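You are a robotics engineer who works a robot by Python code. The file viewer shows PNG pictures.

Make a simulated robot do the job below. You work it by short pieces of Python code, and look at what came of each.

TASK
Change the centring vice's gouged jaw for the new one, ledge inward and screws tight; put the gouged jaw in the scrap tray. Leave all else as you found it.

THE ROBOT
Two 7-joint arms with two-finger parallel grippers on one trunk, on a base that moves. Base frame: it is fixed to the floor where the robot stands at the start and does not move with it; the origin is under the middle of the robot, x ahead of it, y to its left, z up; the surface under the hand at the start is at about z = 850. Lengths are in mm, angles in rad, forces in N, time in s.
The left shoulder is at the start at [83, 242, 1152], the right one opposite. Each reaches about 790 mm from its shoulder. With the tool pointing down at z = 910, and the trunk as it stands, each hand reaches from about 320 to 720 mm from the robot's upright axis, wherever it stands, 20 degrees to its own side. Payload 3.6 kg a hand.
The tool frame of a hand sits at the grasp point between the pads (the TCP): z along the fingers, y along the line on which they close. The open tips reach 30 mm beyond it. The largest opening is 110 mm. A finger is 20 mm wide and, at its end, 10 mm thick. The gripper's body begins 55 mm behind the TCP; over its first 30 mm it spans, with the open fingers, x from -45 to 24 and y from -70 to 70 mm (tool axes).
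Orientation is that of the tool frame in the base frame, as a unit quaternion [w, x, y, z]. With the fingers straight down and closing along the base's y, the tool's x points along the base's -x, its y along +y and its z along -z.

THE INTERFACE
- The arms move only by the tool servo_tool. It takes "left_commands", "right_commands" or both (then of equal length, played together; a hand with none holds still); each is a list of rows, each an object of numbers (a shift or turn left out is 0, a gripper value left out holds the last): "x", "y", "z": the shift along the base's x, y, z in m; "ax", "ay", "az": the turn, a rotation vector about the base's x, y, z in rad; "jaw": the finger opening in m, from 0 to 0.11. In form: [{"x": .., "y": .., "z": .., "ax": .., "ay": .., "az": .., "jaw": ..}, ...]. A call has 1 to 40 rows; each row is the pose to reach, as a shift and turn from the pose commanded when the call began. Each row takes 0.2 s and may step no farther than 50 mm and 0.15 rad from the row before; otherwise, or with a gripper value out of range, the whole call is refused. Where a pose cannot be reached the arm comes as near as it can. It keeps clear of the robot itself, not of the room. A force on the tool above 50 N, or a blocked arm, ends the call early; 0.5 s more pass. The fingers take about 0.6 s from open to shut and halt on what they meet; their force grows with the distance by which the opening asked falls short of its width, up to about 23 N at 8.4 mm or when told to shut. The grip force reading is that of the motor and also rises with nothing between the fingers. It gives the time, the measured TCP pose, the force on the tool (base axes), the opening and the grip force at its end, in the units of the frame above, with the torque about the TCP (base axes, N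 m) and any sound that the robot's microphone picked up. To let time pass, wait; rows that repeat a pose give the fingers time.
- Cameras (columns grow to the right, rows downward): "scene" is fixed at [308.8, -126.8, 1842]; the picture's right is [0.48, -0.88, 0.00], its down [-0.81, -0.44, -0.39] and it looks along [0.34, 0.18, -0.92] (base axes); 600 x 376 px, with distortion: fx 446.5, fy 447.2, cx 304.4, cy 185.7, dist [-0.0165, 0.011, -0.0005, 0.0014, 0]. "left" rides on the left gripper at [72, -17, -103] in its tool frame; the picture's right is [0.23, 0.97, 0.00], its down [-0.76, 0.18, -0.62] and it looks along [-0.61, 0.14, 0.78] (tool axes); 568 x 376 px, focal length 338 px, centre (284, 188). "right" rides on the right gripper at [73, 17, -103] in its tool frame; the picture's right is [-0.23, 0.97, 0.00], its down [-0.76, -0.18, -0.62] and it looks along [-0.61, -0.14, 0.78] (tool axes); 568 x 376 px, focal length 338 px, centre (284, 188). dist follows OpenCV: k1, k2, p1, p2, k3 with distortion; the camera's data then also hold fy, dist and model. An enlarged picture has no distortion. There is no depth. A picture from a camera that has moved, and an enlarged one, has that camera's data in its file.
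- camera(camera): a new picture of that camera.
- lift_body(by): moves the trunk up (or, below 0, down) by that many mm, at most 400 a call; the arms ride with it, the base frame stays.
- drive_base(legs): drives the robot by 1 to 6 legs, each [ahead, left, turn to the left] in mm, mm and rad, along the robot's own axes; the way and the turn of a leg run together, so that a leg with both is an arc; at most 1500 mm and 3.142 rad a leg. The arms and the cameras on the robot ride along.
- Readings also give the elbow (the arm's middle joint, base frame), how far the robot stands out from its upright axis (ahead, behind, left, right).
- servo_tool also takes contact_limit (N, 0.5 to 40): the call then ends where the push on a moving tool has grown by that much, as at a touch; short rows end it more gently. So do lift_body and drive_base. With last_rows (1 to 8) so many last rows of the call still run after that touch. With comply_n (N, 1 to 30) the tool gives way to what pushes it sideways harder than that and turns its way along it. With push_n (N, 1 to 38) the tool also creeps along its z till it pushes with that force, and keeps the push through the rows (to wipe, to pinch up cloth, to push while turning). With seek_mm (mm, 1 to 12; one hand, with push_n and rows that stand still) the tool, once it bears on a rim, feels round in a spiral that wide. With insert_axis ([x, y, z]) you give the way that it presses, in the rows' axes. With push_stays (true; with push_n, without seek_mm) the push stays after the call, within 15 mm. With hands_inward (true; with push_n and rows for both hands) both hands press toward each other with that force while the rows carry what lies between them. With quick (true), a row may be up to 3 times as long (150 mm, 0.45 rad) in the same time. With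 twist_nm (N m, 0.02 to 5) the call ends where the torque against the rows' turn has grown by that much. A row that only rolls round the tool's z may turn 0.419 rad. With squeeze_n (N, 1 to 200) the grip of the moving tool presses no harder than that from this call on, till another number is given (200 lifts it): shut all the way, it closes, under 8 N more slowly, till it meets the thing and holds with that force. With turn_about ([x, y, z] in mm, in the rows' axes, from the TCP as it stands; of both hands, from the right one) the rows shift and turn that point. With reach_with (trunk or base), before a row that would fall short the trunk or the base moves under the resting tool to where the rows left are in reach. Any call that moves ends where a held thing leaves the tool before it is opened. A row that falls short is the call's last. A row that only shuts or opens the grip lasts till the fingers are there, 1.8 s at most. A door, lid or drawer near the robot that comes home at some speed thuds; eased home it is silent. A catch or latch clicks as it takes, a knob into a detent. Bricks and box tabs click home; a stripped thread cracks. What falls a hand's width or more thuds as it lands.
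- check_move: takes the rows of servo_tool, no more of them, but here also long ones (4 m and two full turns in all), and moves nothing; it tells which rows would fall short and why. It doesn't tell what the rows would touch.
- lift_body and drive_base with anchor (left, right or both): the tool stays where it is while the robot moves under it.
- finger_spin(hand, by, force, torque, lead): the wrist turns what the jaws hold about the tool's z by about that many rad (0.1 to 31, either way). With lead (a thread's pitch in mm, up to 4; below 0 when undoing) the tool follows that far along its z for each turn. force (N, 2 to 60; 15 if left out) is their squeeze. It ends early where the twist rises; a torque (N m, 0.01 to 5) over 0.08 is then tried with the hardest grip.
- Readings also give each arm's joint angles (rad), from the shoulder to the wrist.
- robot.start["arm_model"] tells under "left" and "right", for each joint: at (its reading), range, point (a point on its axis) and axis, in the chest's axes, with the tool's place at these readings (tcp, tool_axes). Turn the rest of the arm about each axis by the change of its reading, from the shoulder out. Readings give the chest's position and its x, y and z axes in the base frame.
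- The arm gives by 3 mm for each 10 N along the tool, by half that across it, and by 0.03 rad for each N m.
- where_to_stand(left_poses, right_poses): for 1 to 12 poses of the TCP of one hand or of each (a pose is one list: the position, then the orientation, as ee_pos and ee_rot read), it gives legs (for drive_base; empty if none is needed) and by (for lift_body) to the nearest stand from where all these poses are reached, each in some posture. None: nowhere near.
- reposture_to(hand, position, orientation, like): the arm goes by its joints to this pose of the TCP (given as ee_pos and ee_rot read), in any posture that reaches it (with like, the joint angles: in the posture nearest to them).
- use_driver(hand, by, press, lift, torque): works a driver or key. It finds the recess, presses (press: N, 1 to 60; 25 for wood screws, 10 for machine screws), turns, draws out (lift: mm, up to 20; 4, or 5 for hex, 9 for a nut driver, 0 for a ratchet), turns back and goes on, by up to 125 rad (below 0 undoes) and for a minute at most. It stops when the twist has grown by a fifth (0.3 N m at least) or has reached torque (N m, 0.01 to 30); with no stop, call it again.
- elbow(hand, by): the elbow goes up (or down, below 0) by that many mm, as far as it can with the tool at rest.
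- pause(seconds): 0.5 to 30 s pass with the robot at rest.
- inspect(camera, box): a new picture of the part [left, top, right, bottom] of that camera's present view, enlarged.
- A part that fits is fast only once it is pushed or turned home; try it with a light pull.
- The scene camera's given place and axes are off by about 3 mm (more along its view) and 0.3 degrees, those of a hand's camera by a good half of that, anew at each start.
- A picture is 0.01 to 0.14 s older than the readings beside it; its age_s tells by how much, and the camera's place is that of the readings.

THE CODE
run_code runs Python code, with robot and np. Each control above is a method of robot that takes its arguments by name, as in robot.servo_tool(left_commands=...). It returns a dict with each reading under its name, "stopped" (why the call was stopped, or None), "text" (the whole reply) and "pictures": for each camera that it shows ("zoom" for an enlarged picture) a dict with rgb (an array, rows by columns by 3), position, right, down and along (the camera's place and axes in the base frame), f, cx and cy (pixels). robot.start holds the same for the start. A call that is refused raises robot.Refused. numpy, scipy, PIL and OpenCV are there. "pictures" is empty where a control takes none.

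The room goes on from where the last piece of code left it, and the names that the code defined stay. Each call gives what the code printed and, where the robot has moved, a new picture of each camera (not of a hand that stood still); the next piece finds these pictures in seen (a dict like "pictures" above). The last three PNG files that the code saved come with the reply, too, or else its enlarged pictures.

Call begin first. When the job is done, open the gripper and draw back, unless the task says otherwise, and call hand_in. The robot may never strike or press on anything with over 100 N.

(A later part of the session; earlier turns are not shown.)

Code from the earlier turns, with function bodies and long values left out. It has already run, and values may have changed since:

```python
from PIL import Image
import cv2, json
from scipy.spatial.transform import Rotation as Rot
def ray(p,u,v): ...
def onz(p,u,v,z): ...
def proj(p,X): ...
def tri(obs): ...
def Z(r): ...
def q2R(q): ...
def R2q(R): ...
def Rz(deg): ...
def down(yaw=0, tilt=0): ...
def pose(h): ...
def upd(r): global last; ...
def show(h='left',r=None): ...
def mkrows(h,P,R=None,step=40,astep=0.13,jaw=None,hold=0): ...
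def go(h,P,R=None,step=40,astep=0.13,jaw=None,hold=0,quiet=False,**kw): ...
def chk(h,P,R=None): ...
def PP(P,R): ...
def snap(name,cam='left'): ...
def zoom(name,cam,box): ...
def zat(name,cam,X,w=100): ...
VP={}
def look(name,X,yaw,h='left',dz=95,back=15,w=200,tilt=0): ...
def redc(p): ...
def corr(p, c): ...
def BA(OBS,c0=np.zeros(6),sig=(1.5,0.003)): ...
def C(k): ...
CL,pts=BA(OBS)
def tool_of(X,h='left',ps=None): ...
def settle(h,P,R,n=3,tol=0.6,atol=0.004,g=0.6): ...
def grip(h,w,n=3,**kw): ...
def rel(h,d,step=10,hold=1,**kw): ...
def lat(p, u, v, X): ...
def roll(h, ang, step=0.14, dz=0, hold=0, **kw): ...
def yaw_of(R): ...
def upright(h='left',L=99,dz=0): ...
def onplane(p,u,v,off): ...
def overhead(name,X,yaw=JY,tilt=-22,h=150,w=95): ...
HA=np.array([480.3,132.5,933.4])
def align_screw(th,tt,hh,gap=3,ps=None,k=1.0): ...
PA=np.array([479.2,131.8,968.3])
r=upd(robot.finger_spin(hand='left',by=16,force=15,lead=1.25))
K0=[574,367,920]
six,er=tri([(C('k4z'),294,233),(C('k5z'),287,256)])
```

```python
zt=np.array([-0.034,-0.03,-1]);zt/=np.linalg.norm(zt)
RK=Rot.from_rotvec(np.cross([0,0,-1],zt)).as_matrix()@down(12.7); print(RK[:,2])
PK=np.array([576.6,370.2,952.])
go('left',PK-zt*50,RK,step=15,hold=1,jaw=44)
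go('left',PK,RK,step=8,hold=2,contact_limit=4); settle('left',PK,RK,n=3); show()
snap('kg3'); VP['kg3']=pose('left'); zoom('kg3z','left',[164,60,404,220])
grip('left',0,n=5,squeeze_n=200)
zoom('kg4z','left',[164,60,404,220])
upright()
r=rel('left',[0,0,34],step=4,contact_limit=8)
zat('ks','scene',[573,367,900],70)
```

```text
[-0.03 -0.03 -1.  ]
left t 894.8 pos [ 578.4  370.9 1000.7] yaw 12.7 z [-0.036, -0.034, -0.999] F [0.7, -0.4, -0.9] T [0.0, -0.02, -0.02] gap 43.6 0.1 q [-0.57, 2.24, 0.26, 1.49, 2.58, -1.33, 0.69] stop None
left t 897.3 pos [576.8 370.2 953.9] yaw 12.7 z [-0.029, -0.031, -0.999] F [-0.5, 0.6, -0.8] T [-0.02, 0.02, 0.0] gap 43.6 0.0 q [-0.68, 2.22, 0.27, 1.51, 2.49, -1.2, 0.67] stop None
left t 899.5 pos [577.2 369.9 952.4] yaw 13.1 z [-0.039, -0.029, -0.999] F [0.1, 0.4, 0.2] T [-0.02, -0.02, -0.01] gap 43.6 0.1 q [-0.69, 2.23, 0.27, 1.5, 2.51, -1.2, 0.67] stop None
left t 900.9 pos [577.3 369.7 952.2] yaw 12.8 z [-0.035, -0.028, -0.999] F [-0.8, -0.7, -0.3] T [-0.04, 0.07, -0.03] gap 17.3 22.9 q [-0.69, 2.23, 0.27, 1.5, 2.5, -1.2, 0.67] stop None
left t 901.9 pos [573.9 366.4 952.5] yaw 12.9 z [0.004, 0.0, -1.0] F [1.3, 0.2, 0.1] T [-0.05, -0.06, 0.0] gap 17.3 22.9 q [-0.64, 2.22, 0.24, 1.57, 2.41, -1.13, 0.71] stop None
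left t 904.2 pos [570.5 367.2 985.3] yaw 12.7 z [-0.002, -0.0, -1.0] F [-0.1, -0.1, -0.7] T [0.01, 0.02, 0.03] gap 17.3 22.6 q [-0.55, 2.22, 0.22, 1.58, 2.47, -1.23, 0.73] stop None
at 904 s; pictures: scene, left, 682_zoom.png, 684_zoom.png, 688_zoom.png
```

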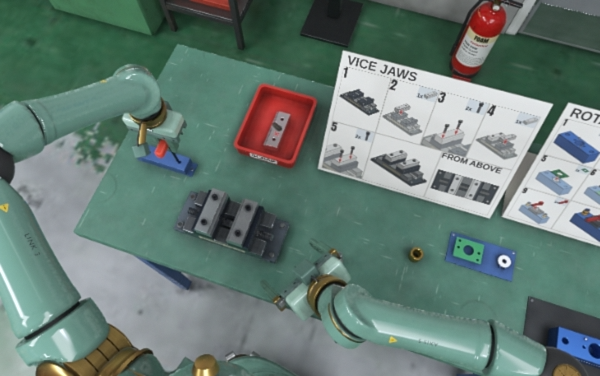

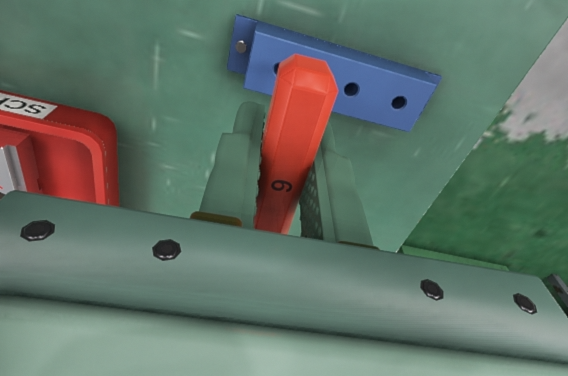

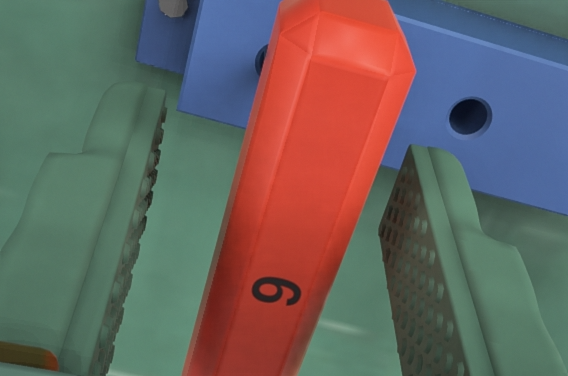

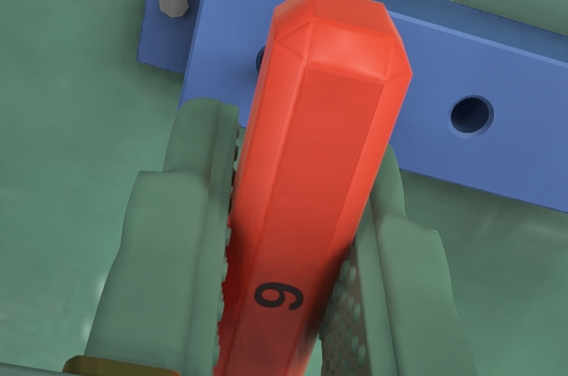

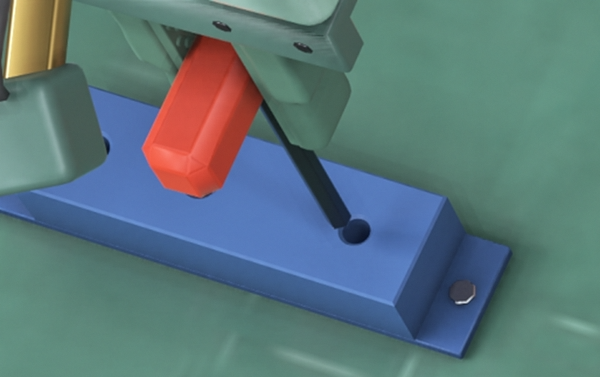

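```python
go('left',[565,350,1080],down(0),step=30)
A=np.array([479.8,132.2,941.4]);B=np.array([539.0,143.1,941.4])
go('left',[A[0],A[1],1075],down(-19.5),step=35,hold=1)
for nm,yaw in (('t1',-19.5),('t2',-199.5),('t3',-109.5)):
    P=[A[0],A[1],1047]
    if nm=='t2': go('left',P,down(-109.5),quiet=True)
    go('left',P,down(yaw),step=10,hold=2,quiet=True); settle('left',P,down(yaw),n=2); show()
    zat(nm,'right',[A[0],A[1],950],95); VP[nm]=pose('left')
```

```text
left t 905.5 pos [ 568.   349.6 1081.6] yaw 0.3 z [0.008, -0.002, -1.0] F [0.5, 0.0, -1.1] T [0.0, 0.0, -0.02] gap 17.3 22.8 q [-0.33, 2.26, 0.25, 1.6, 2.62, -1.49, 0.63] stop None
left t 907.5 pos [ 477.6  132.5 1073.3] yaw -19.8 z [-0.004, -0.001, -1.0] F [-0.5, 1.2, -0.4] T [-0.02, 0.0, 0.01] gap 17.3 23.6 q [-0.41, 2.37, 0.67, 2.21, 2.49, -1.38, 1.05] stop None
left t 909.9 pos [ 481.   132.9 1048.5] yaw -19.3 z [-0.006, 0.001, -1.0] F [-0.2, 0.4, -0.3] T [0.0, -0.02, 0.0] gap 17.3 23.2 q [-0.47, 2.37, 0.66, 2.22, 2.4, -1.31, 1.07] stop None
left t 917.7 pos [ 479.8  131.3 1047.5] yaw 160.7 z [0.0, 0.002, -1.0] F [0.2, 0.0, 0.7] T [-0.01, 0.06, -0.04] gap 17.3 22.6 q [-0.84, 2.17, 1.15, 2.23, 2.37, -1.72, -1.78] stop None
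left t 922.4 pos [ 480.5  132.9 1047. ] yaw -109.4 z [-0.001, 0.002, -1.0] F [-0.4, -0.5, -0.1] T [0.03, 0.0, 0.02] gap 17.3 22.7 q [-0.58, 2.28, 0.81, 2.22, 2.37, -1.45, -0.39] stop None
at 922 s; pictures: scene, left, 696_zoom.png, 702_zoom.png, 707_zoom.png
```

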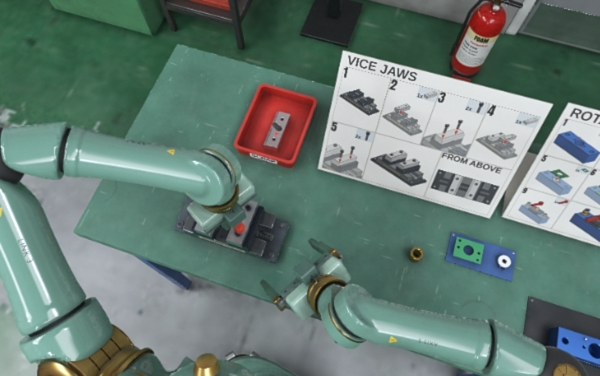

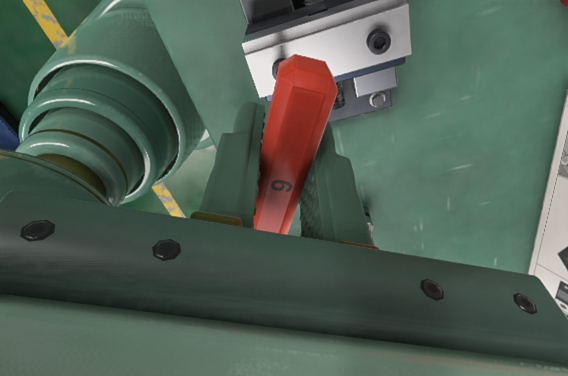

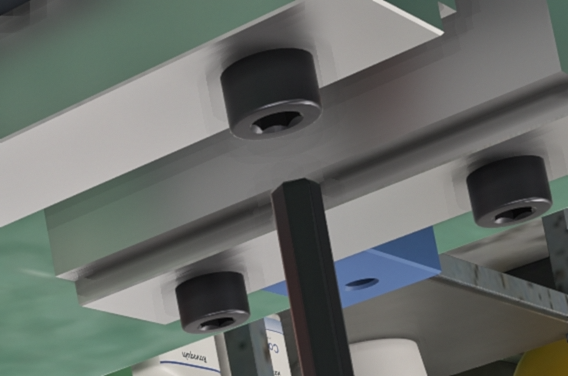

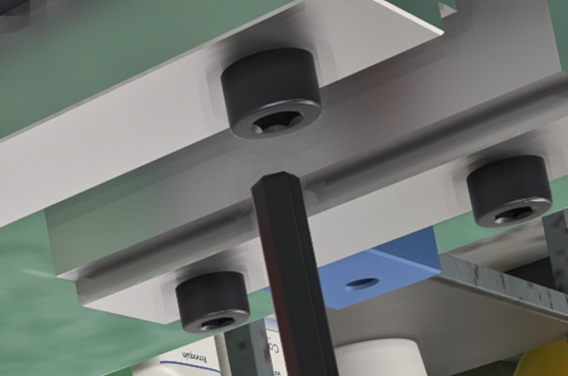

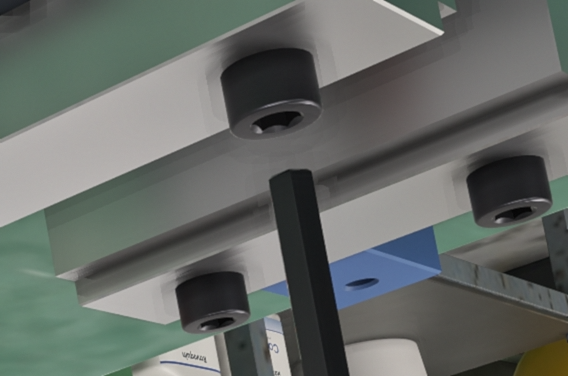

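```python
rel('left',[-0.2,-1.8,-1.0],hold=2)
r=upd(robot.use_driver(hand='left',by=3.0,press=10,lift=5,torque=1.0)); print(r['text'].split('chest axes')[1]); show()
zat('y1','right',[A[0],A[1],950],95)
```

```text
left t 923.1 pos [ 479.4  131.5 1045.7] yaw -109.4 z [-0.001, 0.002, -1.0] F [-1.1, 0.1, 0.0] T [-0.01, -0.01, 0.0] gap 17.3 22.4 q [-0.58, 2.29, 0.81, 2.22, 2.37, -1.45, -0.39] stop None
: [[0.9878, -0.0033, -0.1559], [0.0034, 1.0, 0.0002], [0.1559, -0.0007, 0.9878]]
turned: 0.96
stopped: the grip bears no more twist
left t 960.3 pos [ 479.7  131.2 1033.6] yaw -22.6 z [0.013, 0.002, -1.0] F [-1.3, -0.7, 0.8] T [-0.02, 0.0, 0.02] gap 17.7 22.9 q [-0.59, 2.3, 0.78, 2.24, 2.31, -1.39, 1.12] stop the grip bears no more twist
at 960 s; pictures: scene, left, 712_zoom.png
```

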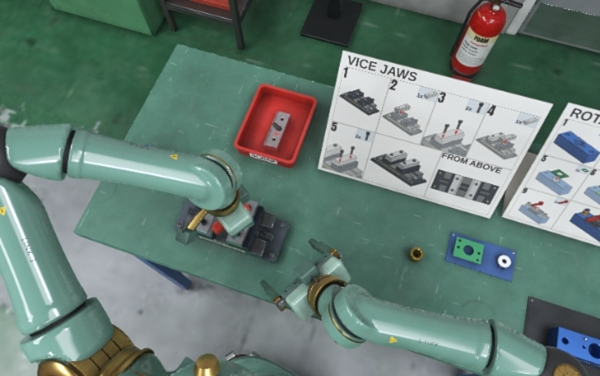

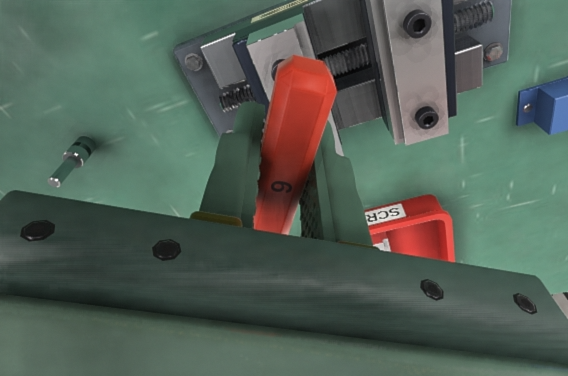

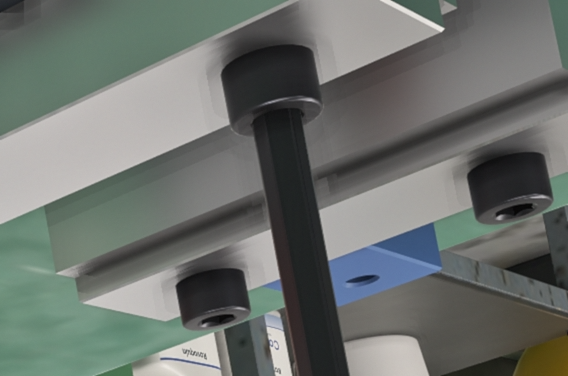

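```python
def keyang():
    p=robot.camera(camera='left')['pictures']['left']; im=p['rgb'].astype(float)
    m=(im[...,0]>im[...,1]*1.7)&(im[...,0]>90); m[130:]=False; m[:,:230]=False; m[:,380:]=False
    ys,xs=np.nonzero(m[75:100]); return round(float(xs.mean()),1)
print(keyang())
tot=0
for i in range(12):
    r=roll('left',0.04,hold=2); tot+=0.04; print(round(tot,2),keyang())
    if r['left_finger_gap']>20.5 or abs(r['left_torque'][2])>2: break
```

```text
304.1
left t 961.0 pos [ 479.4  130.9 1033.5] yaw -24.8 z [0.014, -0.001, -1.0] F [0.2, 1.0, 1.0] T [0.05, -0.03, 0.06] gap 17.4 23.4 q [-0.59, 2.29, 0.78, 2.25, 2.31, -1.4, 1.09] stop None
0.04 304.2
left t 961.7 pos [ 478.5  129.5 1033.9] yaw -27.4 z [0.012, 0.005, -1.0] F [-0.2, 2.3, 1.9] T [0.13, 0.01, -0.01] gap 17.4 23.1 q [-0.61, 2.29, 0.81, 2.24, 2.31, -1.42, 1.06] stop None
0.08 304.5
left t 962.4 pos [ 479.7  130.8 1034.9] yaw -29.3 z [0.012, -0.001, -1.0] F [-1.5, 0.3, 1.1] T [-0.06, 0.0, 0.23] gap 17.4 22.7 q [-0.62, 2.28, 0.81, 2.24, 2.3, -1.42, 1.03] stop None
0.12 304.6
left t 963.1 pos [ 480.3  131.  1034.7] yaw -31.1 z [0.012, -0.003, -1.0] F [-0.6, -1.5, 1.6] T [-0.05, -0.04, 0.39] gap 17.4 23.0 q [-0.62, 2.27, 0.82, 2.25, 2.3, -1.42, 1.0] stop None
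0.16 303.3
left t 963.8 pos [ 480.3  130.9 1034.7] yaw -33.2 z [0.015, -0.006, -1.0] F [-1.5, -0.3, 0.9] T [-0.02, -0.1, 0.48] gap 17.4 22.7 q [-0.62, 2.27, 0.82, 2.24, 2.3, -1.43, 0.96] stop None
0.2 302.9
left t 964.5 pos [ 480.6  131.  1034.7] yaw -35.5 z [0.007, -0.004, -1.0] F [-3.1, -1.7, 0.6] T [-0.04, 0.02, 0.55] gap 17.4 22.0 q [-0.63, 2.27, 0.83, 2.24, 2.31, -1.43, 0.92] stop None
0.24 302.7
left t 965.2 pos [ 480.2  130.9 1034.7] yaw -37.9 z [0.016, -0.003, -1.0] F [-0.4, 0.1, 1.4] T [-0.19, 0.11, 0.49] gap 17.5 22.9 q [-0.63, 2.26, 0.83, 2.24, 2.3, -1.44, 0.89] stop None
0.28 302.2
left t 965.9 pos [ 480.4  131.3 1034.8] yaw -40.0 z [0.01, -0.008, -1.0] F [-3.3, -3.3, 0.9] T [-0.13, 0.02, 0.55] gap 17.5 22.3 q [-0.64, 2.26, 0.84, 2.24, 2.3, -1.44, 0.85] stop None
0.32 301.7
left t 966.6 pos [ 480.5  131.2 1034.8] yaw -42.2 z [0.01, -0.006, -1.0] F [-3.7, -1.3, 1.3] T [-0.05, -0.01, 0.56] gap 17.7 23.4 q [-0.64, 2.26, 0.84, 2.24, 2.3, -1.45, 0.81] stop None
0.36 301.0
left t 967.3 pos [ 480.5  131.  1034.8] yaw -44.4 z [0.011, -0.005, -1.0] F [-3.6, -1.4, 0.4] T [-0.03, 0.0, 0.55] gap 18.0 22.9 q [-0.67, 2.25, 0.87, 2.24, 2.3, -1.47, 0.79] stop None
0.4 300.1
left t 968.0 pos [ 480.6  130.9 1034.8] yaw -47.1 z [0.012, -0.007, -1.0] F [-3.6, -1.4, 0.4] T [-0.02, 0.08, 0.62] gap 18.2 23.0 q [-0.68, 2.24, 0.88, 2.24, 2.3, -1.47, 0.74] stop None
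0.44 299.5
left t 968.7 pos [ 480.3  131.  1034.8] yaw -49.2 z [0.015, -0.007, -1.0] F [-1.2, -3.0, -1.2] T [-0.06, 0.28, 0.57] gap 18.5 23.1 q [-0.68, 2.24, 0.88, 2.25, 2.29, -1.48, 0.72] stop None
0.48 298.8
at 969 s; pictures: scene, left
```

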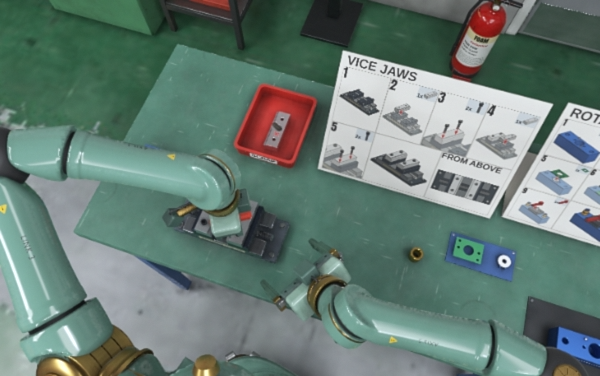

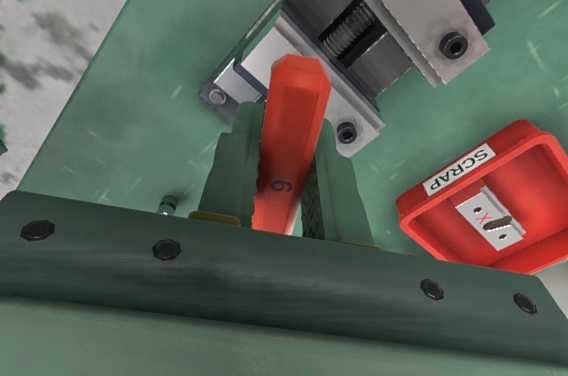

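```python
for i in range(8):
    r=roll('left',-0.03,hold=2); print(keyang())
    if r['left_torque'][2]<0.06: break
```

```text
left t 969.4 pos [ 479.5  131.  1033.7] yaw -48.2 z [0.008, -0.001, -1.0] F [-2.9, 0.6, 0.7] T [-0.03, 0.02, 0.32] gap 17.9 23.1 q [-0.68, 2.25, 0.88, 2.24, 2.3, -1.48, 0.73] stop None
300.2
left t 970.1 pos [ 479.1  131.3 1033.8] yaw -46.5 z [0.014, -0.002, -1.0] F [-1.9, -0.7, -1.6] T [-0.1, 0.08, 0.22] gap 17.5 22.5 q [-0.67, 2.25, 0.87, 2.24, 2.29, -1.47, 0.76] stop None
302.8
left t 970.8 pos [ 480.8  131.6 1034.9] yaw -44.9 z [0.008, -0.006, -1.0] F [-3.0, -1.3, -1.4] T [-0.11, 0.21, 0.02] gap 17.5 23.0 q [-0.66, 2.25, 0.86, 2.24, 2.3, -1.46, 0.77] stop None
303.7
at 971 s; pictures: scene, left
```

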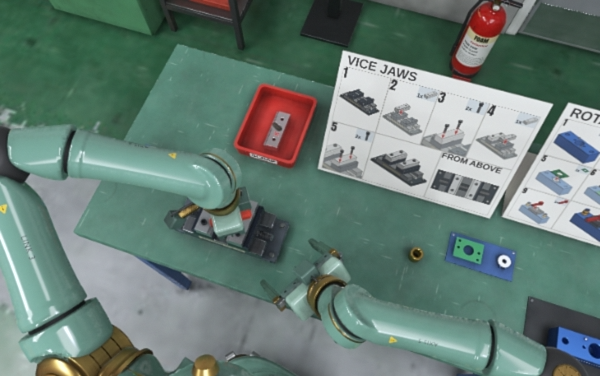

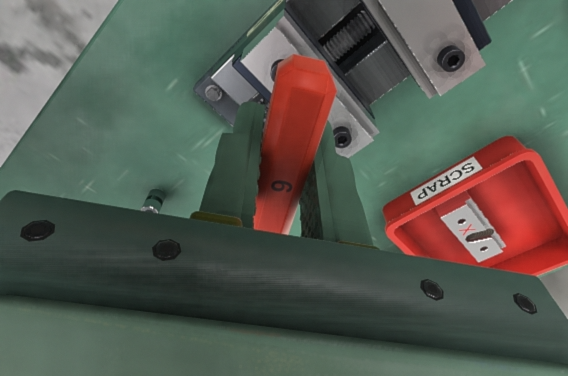

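```python
def tail(r): 
    t=r['text'].split('chest axes')[1].split('\n',1); print('>>',t[1] if len(t)>1 else '',[k for k in r if 'sound' in k or 'heard' in k])
roll('left',-0.02,hold=1)
p,R=pose('left')
r=go('left',p-R[:,2]*18,None,step=3,hold=1,contact_limit=8); tail(r)
zat('y2','right',[A[0],A[1],950],95)
for nm,yaw in (('t1',-19.5),('t3',-109.5)):
    P=[B[0]-0.3,B[1]-1.0,1047]
    if nm=='t1': go('left',[P[0],P[1],1053],down(yaw),step=15,quiet=True)
    go('left',P,down(yaw),step=10,hold=2,quiet=True); settle('left',P,down(yaw),n=2); show()
    zat(nm,'right',[B[0],B[1],950],95); VP[nm]=pose('left')
```

```text
left t 971.3 pos [ 480.7  131.5 1034.9] yaw -43.9 z [0.01, -0.002, -1.0] F [-1.8, -0.4, -1.7] T [-0.1, 0.22, 0.02] gap 17.5 23.1 q [-0.66, 2.26, 0.86, 2.24, 2.3, -1.46, 0.79] stop None
left t 973.1 pos [ 479.2  131.8 1052.4] yaw -44.0 z [0.014, -0.003, -1.0] F [-1.2, 1.1, -0.2] T [0.0, -0.01, -0.01] gap 17.0 23.3 q [-0.61, 2.26, 0.86, 2.23, 2.36, -1.49, 0.78] stop None
>>  []
left t 976.7 pos [ 538.9  141.  1047.1] yaw -19.7 z [0.0, 0.002, -1.0] F [0.0, -1.0, -0.8] T [0.04, 0.03, -0.01] gap 17.0 23.0 q [-0.66, 2.36, 0.81, 1.99, 2.41, -1.46, 1.01] stop None
left t 981.4 pos [ 537.5  142.3 1046.2] yaw -109.8 z [0.006, -0.001, -1.0] F [0.1, -0.7, -0.1] T [0.02, 0.01, 0.0] gap 17.0 22.9 q [-0.86, 2.24, 1.1, 2.0, 2.38, -1.69, -0.4] stop None
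at 981 s; pictures: scene, left, 750_zoom.png, 756_zoom.png, 761_zoom.png
```

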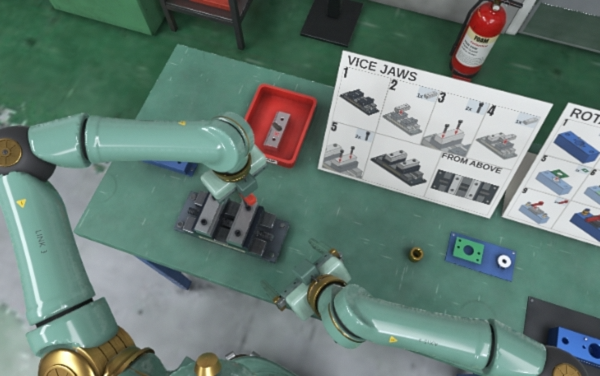

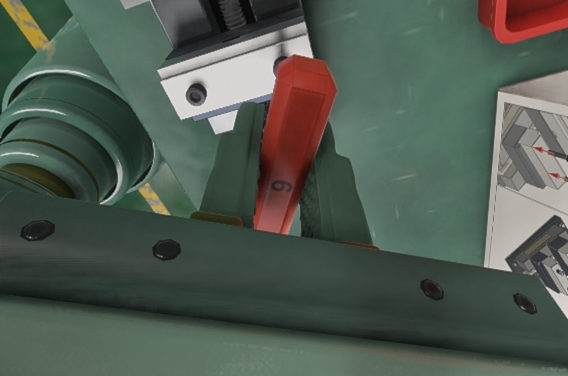

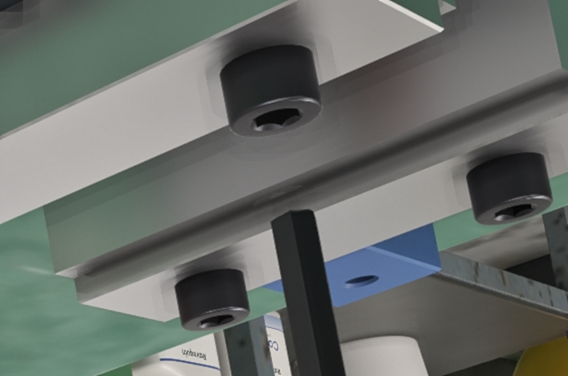

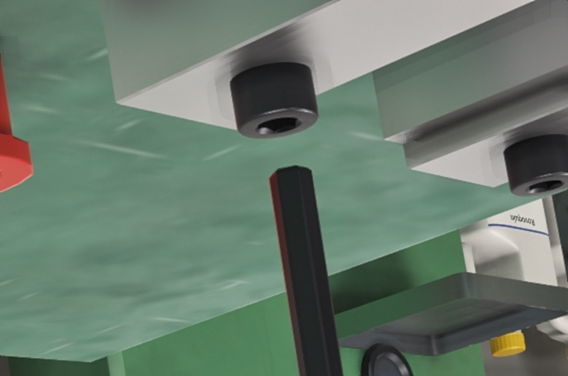

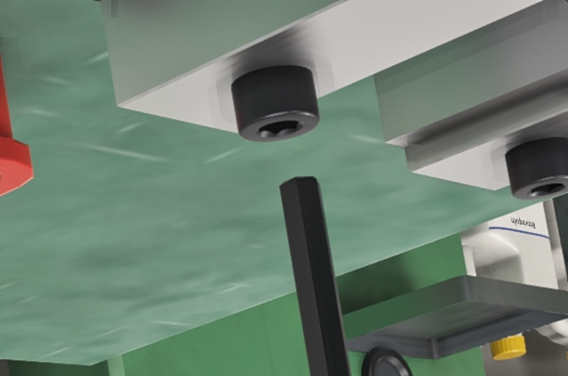

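```python
rel('left',[1.6,-1.4,-1.0],hold=2)
zat('y3','right',[B[0],B[1],950],95)
r=upd(robot.use_driver(hand='left',by=5.0,press=10,lift=5,torque=1.0)); tail(r); show()
zat('y4','right',[B[0],B[1],950],95)
```

```text
left t 982.1 pos [ 538.6  142.  1046.3] yaw -109.8 z [0.004, 0.001, -1.0] F [0.5, -0.4, -0.9] T [-0.01, 0.0, 0.0] gap 17.0 23.1 q [-0.87, 2.25, 1.1, 1.99, 2.37, -1.69, -0.4] stop None
>> turned: 0.96
stopped: the grip bears no more twist []
left t 1043.5 pos [ 538.2  141.3 1034.5] yaw -139.4 z [-0.016, -0.014, -1.0] F [-0.8, -0.6, 1.0] T [0.04, 0.0, 0.02] gap 17.4 23.0 q [-0.75, 2.31, 0.89, 1.99, 2.38, -1.51, -1.04] stop the grip bears no more twist
at 1043 s; pictures: scene, left, 765_zoom.png, 768_zoom.png
```

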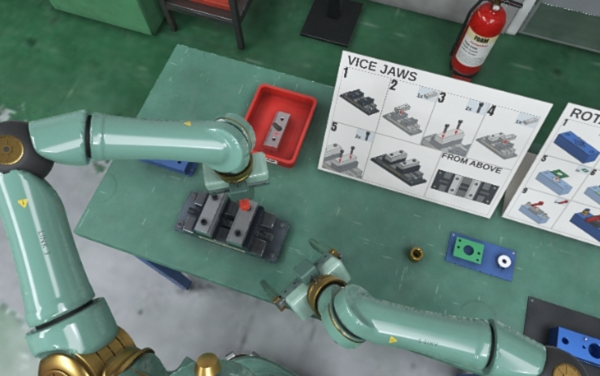

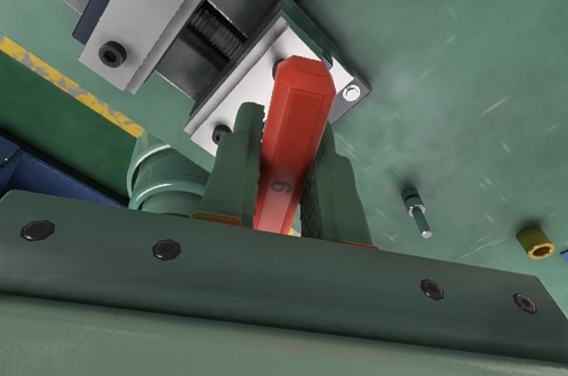

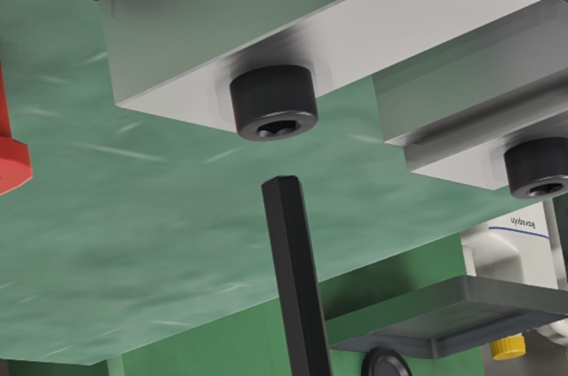

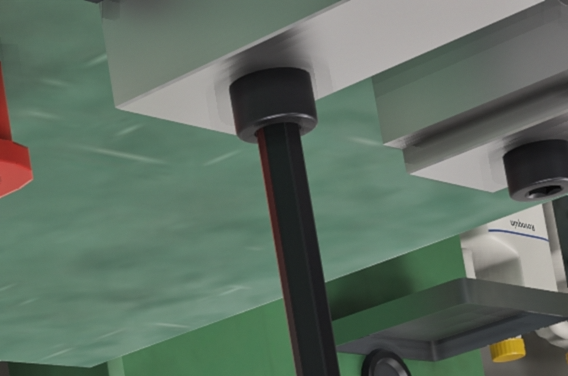

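```python
print(keyang())
tot=0
for i in range(14):
    r=roll('left',0.04,hold=2); tot+=0.04; print(round(tot,2),keyang(),r['text'].split('chest axes')[1].split('\n')[1:])
    if r['left_finger_gap']>18.4 or abs(r['left_torque'][2])>1: break
for i in range(8):
    r=roll('left',-0.03,hold=2); print(keyang())
    if r['left_torque'][2]<0.08: break
```

```text
303.2
left t 1044.1 pos [ 538.2  141.2 1034.5] yaw -141.0 z [-0.016, -0.014, -1.0] F [-2.9, 0.1, 0.6] T [0.01, 0.0, 0.44] gap 17.4 22.6 q [-0.75, 2.31, 0.9, 1.99, 2.38, -1.51, -1.07] stop None
0.04 303.1 []
left t 1044.8 pos [ 538.2  141.2 1034.5] yaw -143.5 z [-0.018, -0.014, -1.0] F [-2.4, 0.0, 1.5] T [-0.02, 0.03, 0.35] gap 17.4 23.3 q [-0.76, 2.31, 0.91, 1.99, 2.38, -1.52, -1.11] stop None
0.08 302.9 []
left t 1045.5 pos [ 538.2  141.2 1034.5] yaw -145.7 z [-0.019, -0.012, -1.0] F [-1.9, -0.6, -0.9] T [-0.03, -0.01, 0.41] gap 17.4 22.7 q [-0.76, 2.31, 0.91, 1.99, 2.38, -1.53, -1.14] stop None
0.12 302.8 []
left t 1046.2 pos [ 538.3  141.  1034.5] yaw -147.8 z [-0.021, -0.008, -1.0] F [-4.0, 1.9, 1.7] T [0.04, 0.07, 0.5] gap 17.4 22.8 q [-0.77, 2.31, 0.92, 1.98, 2.38, -1.53, -1.18] stop None
0.16 302.6 []
left t 1046.9 pos [ 538.2  141.3 1034.5] yaw -150.1 z [-0.02, -0.011, -1.0] F [-3.0, 1.0, 0.7] T [0.05, -0.01, 0.48] gap 17.4 22.8 q [-0.77, 2.3, 0.92, 1.99, 2.38, -1.54, -1.21] stop None
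0.2 302.4 []
left t 1047.6 pos [ 538.   141.1 1034.5] yaw -152.3 z [-0.018, -0.013, -1.0] F [1.0, 0.5, 1.4] T [-0.16, 0.02, 0.45] gap 17.4 22.8 q [-0.77, 2.3, 0.93, 1.99, 2.38, -1.54, -1.24] stop None
0.24 302.2 []
left t 1048.3 pos [ 538.   141.1 1034.4] yaw -154.8 z [-0.016, -0.012, -1.0] F [1.1, 0.6, 0.9] T [0.07, 0.08, 0.51] gap 17.4 22.8 q [-0.78, 2.3, 0.94, 1.99, 2.37, -1.55, -1.28] stop None
0.28 302.1 []
left t 1049.0 pos [ 538.   141.1 1034.4] yaw -156.9 z [-0.018, -0.01, -1.0] F [-0.1, 3.4, 1.8] T [0.06, 0.09, 0.59] gap 17.4 22.8 q [-0.78, 2.3, 0.94, 1.99, 2.38, -1.55, -1.31] stop None
0.32 302.1 []
left t 1049.7 pos [ 538.   141.2 1034.4] yaw -159.1 z [-0.014, -0.015, -1.0] F [-1.2, -0.1, 1.0] T [0.21, 0.08, 0.55] gap 17.6 23.0 q [-0.79, 2.29, 0.95, 1.99, 2.37, -1.56, -1.35] stop None
0.36 301.8 []
left t 1050.4 pos [ 538.   141.2 1034.4] yaw -161.6 z [-0.019, -0.009, -1.0] F [-2.5, 0.9, 1.2] T [-0.06, 0.0, 0.5] gap 17.7 23.0 q [-0.79, 2.29, 0.96, 1.99, 2.37, -1.56, -1.39] stop None
0.4 301.3 []
left t 1051.3 pos [ 538.1  141.2 1034.4] yaw -163.9 z [-0.019, -0.011, -1.0] F [-2.3, 0.0, -1.7] T [-0.06, 0.03, 0.48] gap 17.9 22.7 q [-0.8, 2.29, 0.96, 1.99, 2.37, -1.57, -1.43] stop None
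0.44 301.1 []
left t 1052.0 pos [ 538.1  141.2 1034.4] yaw -166.0 z [-0.021, -0.011, -1.0] F [-4.1, -0.6, -2.1] T [-0.04, 0.0, 0.52] gap 17.9 22.8 q [-0.8, 2.29, 0.97, 1.98, 2.38, -1.57, -1.46] stop None
0.48 300.9 []
left t 1052.8 pos [ 538.3  141.5 1034.4] yaw -168.2 z [-0.021, -0.014, -1.0] F [-2.1, -0.3, -1.7] T [0.08, 0.11, 0.52] gap 18.0 23.0 q [-0.82, 2.28, 1.0, 1.99, 2.38, -1.59, -1.49] stop None
0.52 300.6 []
left t 1053.6 pos [ 538.1  141.2 1034.4] yaw -170.8 z [-0.017, -0.009, -1.0] F [-0.2, 0.3, -1.9] T [-0.05, 0.17, 0.54] gap 18.1 23.0 q [-0.82, 2.28, 1.0, 1.99, 2.37, -1.6, -1.52] stop None
0.56 300.2 []
left t 1054.5 pos [ 538.4  141.3 1034.5] yaw -169.4 z [-0.017, -0.014, -1.0] F [0.9, 0.9, -2.4] T [0.09, -0.01, 0.29] gap 17.5 22.7 q [-0.82, 2.28, 1.0, 1.99, 2.37, -1.59, -1.51] stop None
301.8
left t 1055.2 pos [ 538.1  141.3 1034.5] yaw -168.2 z [-0.013, -0.009, -1.0] F [-0.2, 0.7, -0.6] T [0.08, 0.0, 0.06] gap 17.5 22.9 q [-0.81, 2.28, 0.99, 1.99, 2.37, -1.59, -1.49] stop None
303.3
at 1055 s; pictures: scene, left
```

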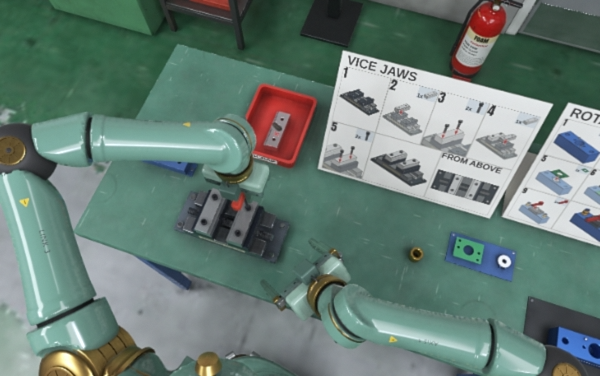

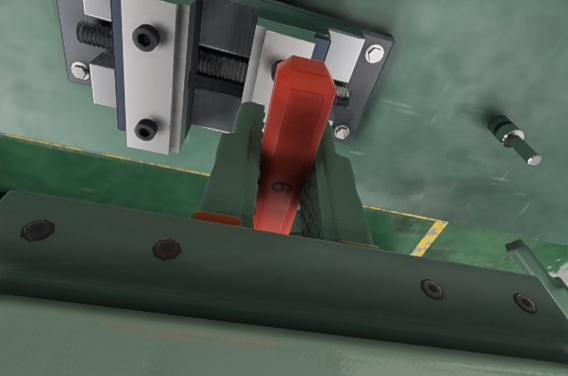

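```python
roll('left',-0.02,hold=1)
p,R=pose('left')
r=go('left',p-R[:,2]*18,None,step=3,hold=1,contact_limit=8); tail(r)
zat('y5','right',[B[0],B[1],950],95)
go('left',[515,165,1060],down(-169.5),step=15,hold=2)
snap('z0'); 
zat('zA','left',A,60); zat('zB','left',B,60)
def topview(p,X,z,half=9,n=300):
    g=np.linspace(-half,half,n); xx,yy=np.meshgrid(g,g)
    P=np.stack([X[0]-yy,X[1]-xx,np.full_like(xx,z)],-1)-p['position']
    zz=P@p['along']; u=p['cx']+p['f']*(P@p['right'])/zz; v=p['cy']+p['f']*(P@p['down'])/zz
    im=cv2.remap(p['rgb'],u.astype(np.float32),v.astype(np.float32),cv2.INTER_CUBIC)
    return (255*(im/255.)**0.55).astype(np.uint8)
ims=[topview(C('a3z'),A,943),topview(C('a3z'),B,943),topview(C('zA'),A,941.4),topview(C('zB'),B,941.4)]
Image.fromarray(np.hstack(ims)).save('sock.png')
```

```text
left t 1055.7 pos [ 539.2  141.8 1034.3] yaw -167.3 z [-0.023, -0.013, -1.0] F [0.4, -0.4, -1.3] T [0.0, -0.04, 0.01] gap 17.5 23.1 q [-0.81, 2.28, 0.98, 1.98, 2.38, -1.59, -1.48] stop None
left t 1056.8 pos [ 538.5  142.6 1035.5] yaw -167.3 z [-0.025, -0.007, -1.0] F [-0.5, 2.2, 0.3] T [0.21, 0.07, 0.01] gap 17.7 23.0 q [-0.8, 2.29, 0.98, 1.98, 2.39, -1.59, -1.48] stop stopped in row 3 (left hand): the force on the tool changed by as much as was asked; the commanded pose now lies on the row's line, as far along as the tool got
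>> stopped in row 3 (left hand): the force on the tool changed by as much as was asked; the commanded pose now lies on the row's line, as far along as the tool got []
left t 1058.2 pos [ 516.2  161.9 1057.7] yaw -168.2 z [0.013, -0.025, -1.0] F [5.6, -7.1, -9.1] T [-0.52, -0.22, 0.51] gap 21.6 22.9 q [-0.7, 2.17, 0.96, 2.09, 2.4, -1.64, -1.47] stop None
at 1058 s; pictures: scene, left, sock.png
```

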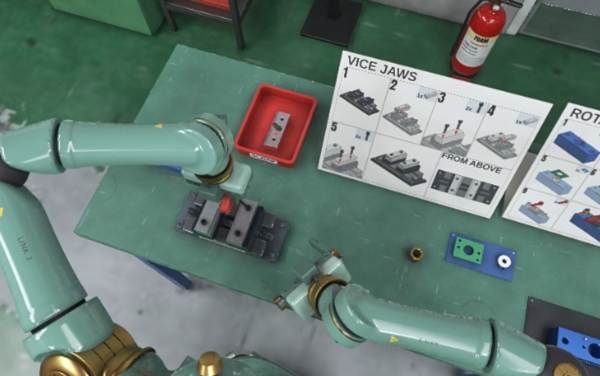

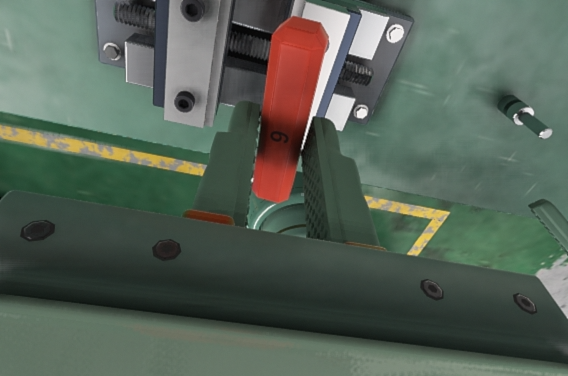

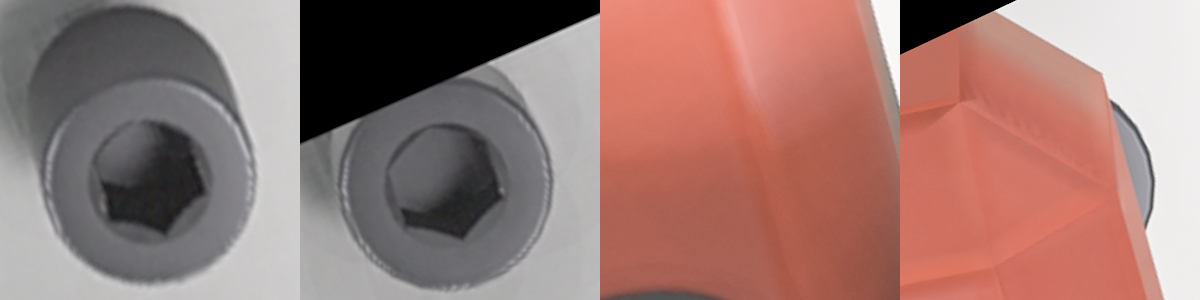

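```python
snap('e0r','right'); zat('e1r','right',[530,150,990],260); zat('e2r','right',[B[0],B[1],950],95); zat('e3s','scene',[525,150,1000],90)
```

```text
at 1058 s; pictures: 817_zoom.png, 819_zoom.png, 821_zoom.png
```

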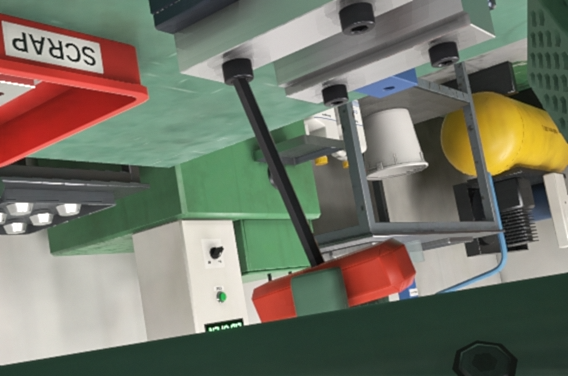

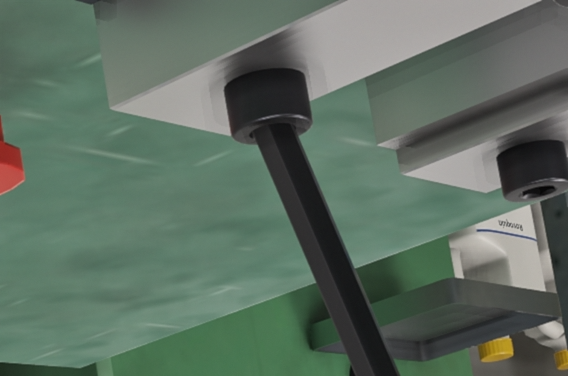

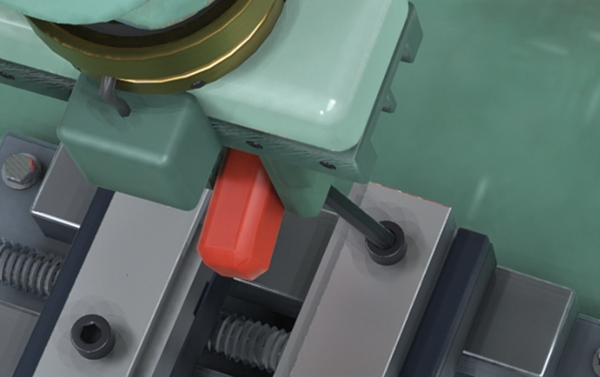

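```python
p0,R0=pose('left')
tgt=np.array([538.5,142.5,1055.5])
for i in range(1,4):
    P=p0+(tgt-p0)*i/6
    r=go('left',P,None,step=1.5,hold=2); 
    if r['stopped'] or np.linalg.norm(r['left_contact_force'])>22: break
zat('e4r','right',[530,150,990],260)
```

```text
left t 1059.4 pos [ 518.   160.3 1058.3] yaw -168.5 z [0.009, -0.025, -1.0] F [-0.5, -4.0, -0.5] T [-0.42, 0.01, 0.34] gap 21.2 22.9 q [-0.7, 2.18, 0.97, 2.07, 2.41, -1.64, -1.48] stop None
left t 1061.1 pos [ 523.3  154.1 1059.6] yaw -168.6 z [0.01, -0.019, -1.0] F [-0.4, -2.7, 4.9] T [-0.35, 0.04, 0.2] gap 19.2 23.0 q [-0.71, 2.21, 0.97, 2.05, 2.42, -1.64, -1.49] stop None
left t 1062.4 pos [ 527.9  152.9 1060.6] yaw -168.6 z [0.01, -0.021, -1.0] F [-2.5, -1.7, 11.6] T [-0.44, 0.12, 0.21] gap 18.6 23.1 q [-0.72, 2.22, 0.98, 2.03, 2.42, -1.63, -1.5] stop None
at 1062 s; pictures: scene, left, 826_zoom.png
```

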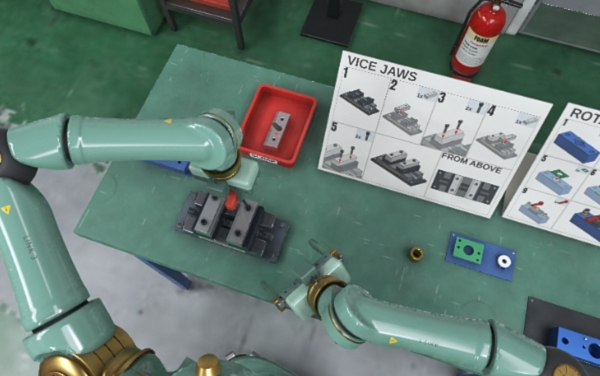

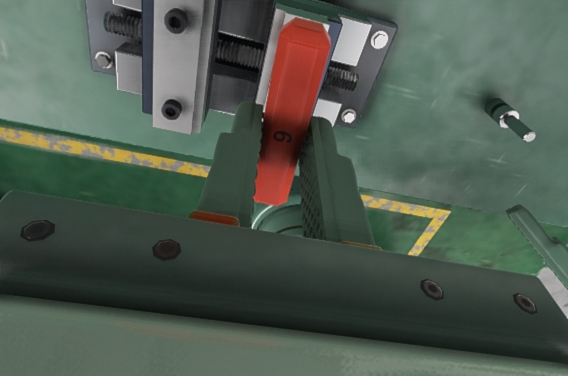

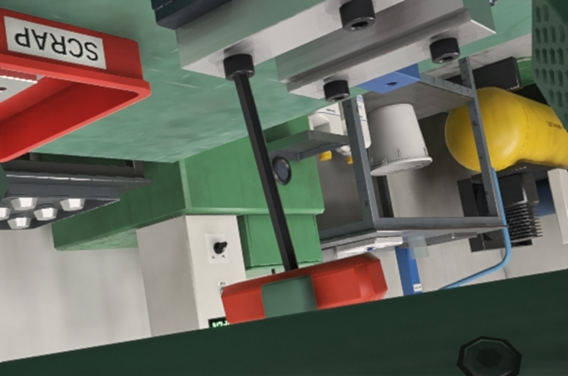

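```python
p0,R0=pose('left')
tgt=np.array([538.3,142.8,1062.0])
for i in range(1,4):
    P=p0+(tgt-p0)*i/3
    r=go('left',P,Rot.from_rotvec(np.cross(R0[:,2],[0,0,-1])*i/3).as_matrix()@R0,step=1.5,hold=2); 
    if r['stopped'] or np.linalg.norm(r['left_contact_force'])>22: break
zat('e5r','right',[530,150,990],260); zat('e6r','right',[B[0],B[1],950],95); snap('e5')
```

```text
left t 1063.7 pos [ 530.1  149.2 1060.8] yaw -168.8 z [0.014, -0.023, -1.0] F [-1.4, -3.4, 11.9] T [-0.4, 0.04, 0.2] gap 17.7 22.9 q [-0.72, 2.24, 0.98, 2.02, 2.42, -1.62, -1.5] stop None
left t 1065.0 pos [ 536.1  144.8 1061.3] yaw -169.0 z [-0.004, -0.004, -1.0] F [-1.1, -3.4, 11.3] T [-0.43, 0.1, 0.19] gap 17.5 23.1 q [-0.73, 2.28, 0.98, 1.99, 2.44, -1.63, -1.51] stop None
left t 1066.1 pos [ 538.5  144.8 1061.4] yaw -168.8 z [-0.006, 0.001, -1.0] F [-2.4, -2.4, 8.5] T [-0.38, 0.15, 0.14] gap 17.5 22.7 q [-0.73, 2.29, 0.97, 1.98, 2.44, -1.64, -1.5] stop None
at 1066 s; pictures: scene, left, 832_zoom.png, 834_zoom.png
```

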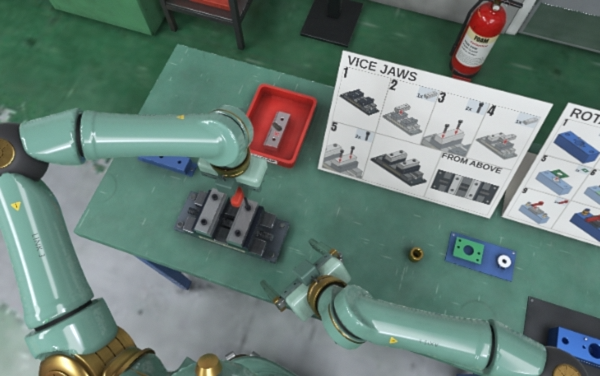

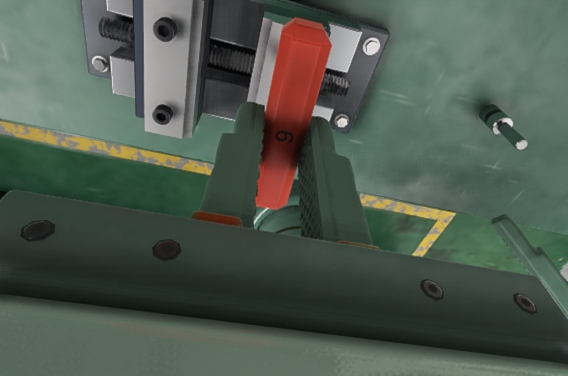

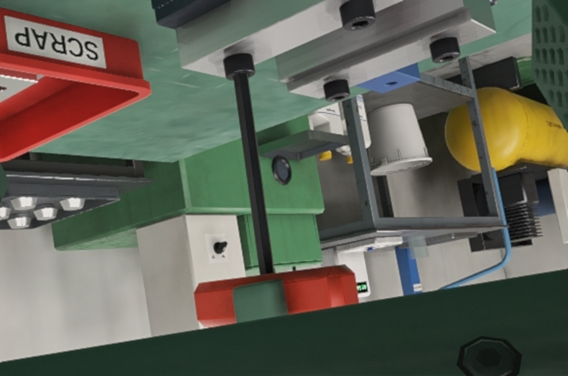

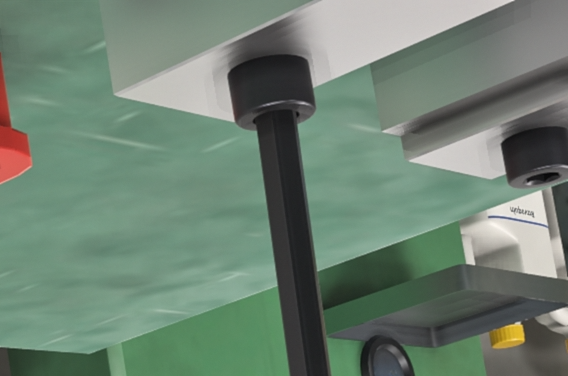

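```python
rel('left',[0,-0.8,1.8],hold=2)
grip('left',19,n=3); grip('left',23,n=3)
zat('e7r','right',[530,150,990],260); snap('e7'); zoom('e7z','left',[164,0,404,220])
```

```text
left t 1066.8 pos [ 538.9  143.  1059.2] yaw -168.8 z [-0.006, 0.003, -1.0] F [-1.2, -3.3, 5.0] T [-0.33, 0.1, 0.16] gap 17.5 22.7 q [-0.73, 2.29, 0.97, 1.98, 2.44, -1.64, -1.5] stop None
left t 1068.0 pos [ 538.1  143.1 1059.1] yaw -168.8 z [-0.008, -0.001, -1.0] F [-0.1, 0.8, 0.1] T [-0.01, 0.0, 0.04] gap 19.2 1.0 q [-0.73, 2.29, 0.97, 1.97, 2.44, -1.63, -1.5] stop None
left t 1068.8 pos [ 538.9  145.5 1060. ] yaw -168.8 z [-0.01, -0.001, -1.0] F [0.9, -0.4, 0.1] T [-0.05, 0.03, 0.02] gap 23.3 0.1 q [-0.73, 2.29, 0.97, 1.98, 2.45, -1.63, -1.51] stop None
at 1069 s; pictures: scene, left, 841_zoom.png, 843_zoom.png
```

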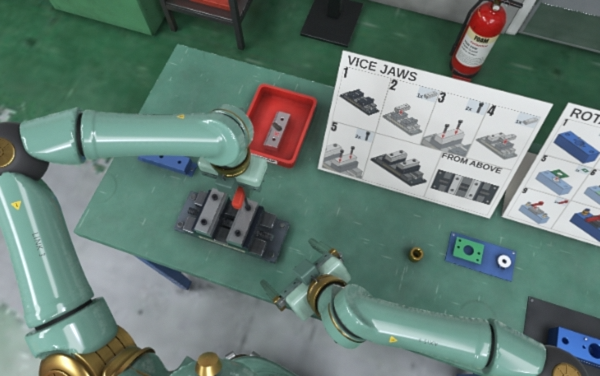

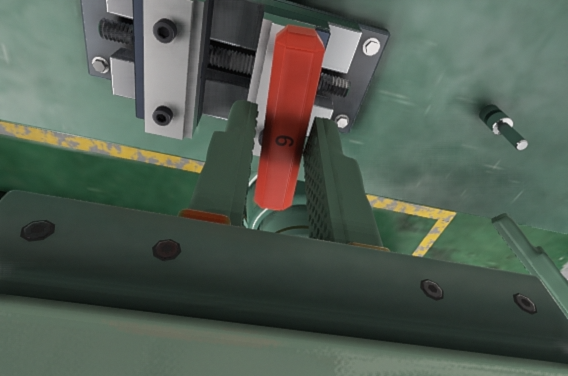

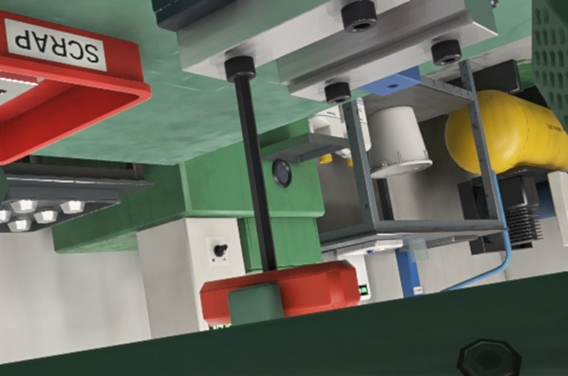

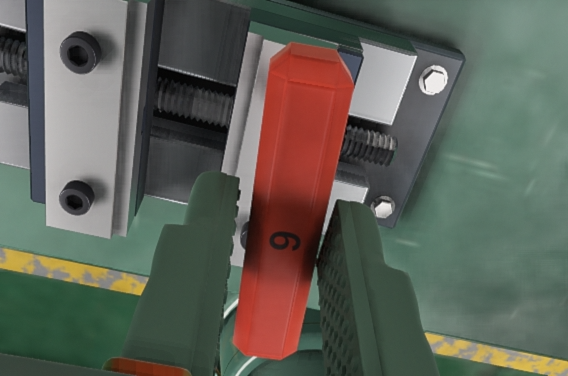

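```python
grip('left',26,n=2)
zt=np.array([0.018,0.0,-1]);zt/=np.linalg.norm(zt)
RK=Rot.from_rotvec(np.cross([0,0,-1],zt)).as_matrix()@down(-166.8)
r=go('left',[536.8,143.2,1035],RK,step=2,hold=2,contact_limit=4)
snap('e8'); zoom('e8z','left',[164,20,404,240]); zat('e8r','right',[530,150,990],260)
```

```text
left t 1069.7 pos [ 539.   145.2 1059.9] yaw -168.8 z [-0.01, -0.001, -1.0] F [-0.3, -0.5, -0.7] T [-0.02, 0.0, -0.02] gap 26.1 0.0 q [-0.73, 2.29, 0.97, 1.97, 2.45, -1.63, -1.51] stop None
left t 1072.9 pos [ 536.2  143.3 1032.6] yaw -166.8 z [0.024, 0.017, -1.0] F [-0.5, -0.2, 0.8] T [-0.04, 0.01, -0.01] gap 26.1 0.0 q [-0.77, 2.29, 0.94, 2.03, 2.32, -1.55, -1.44] stop None
at 1073 s; pictures: scene, left, 848_zoom.png, 850_zoom.png
```

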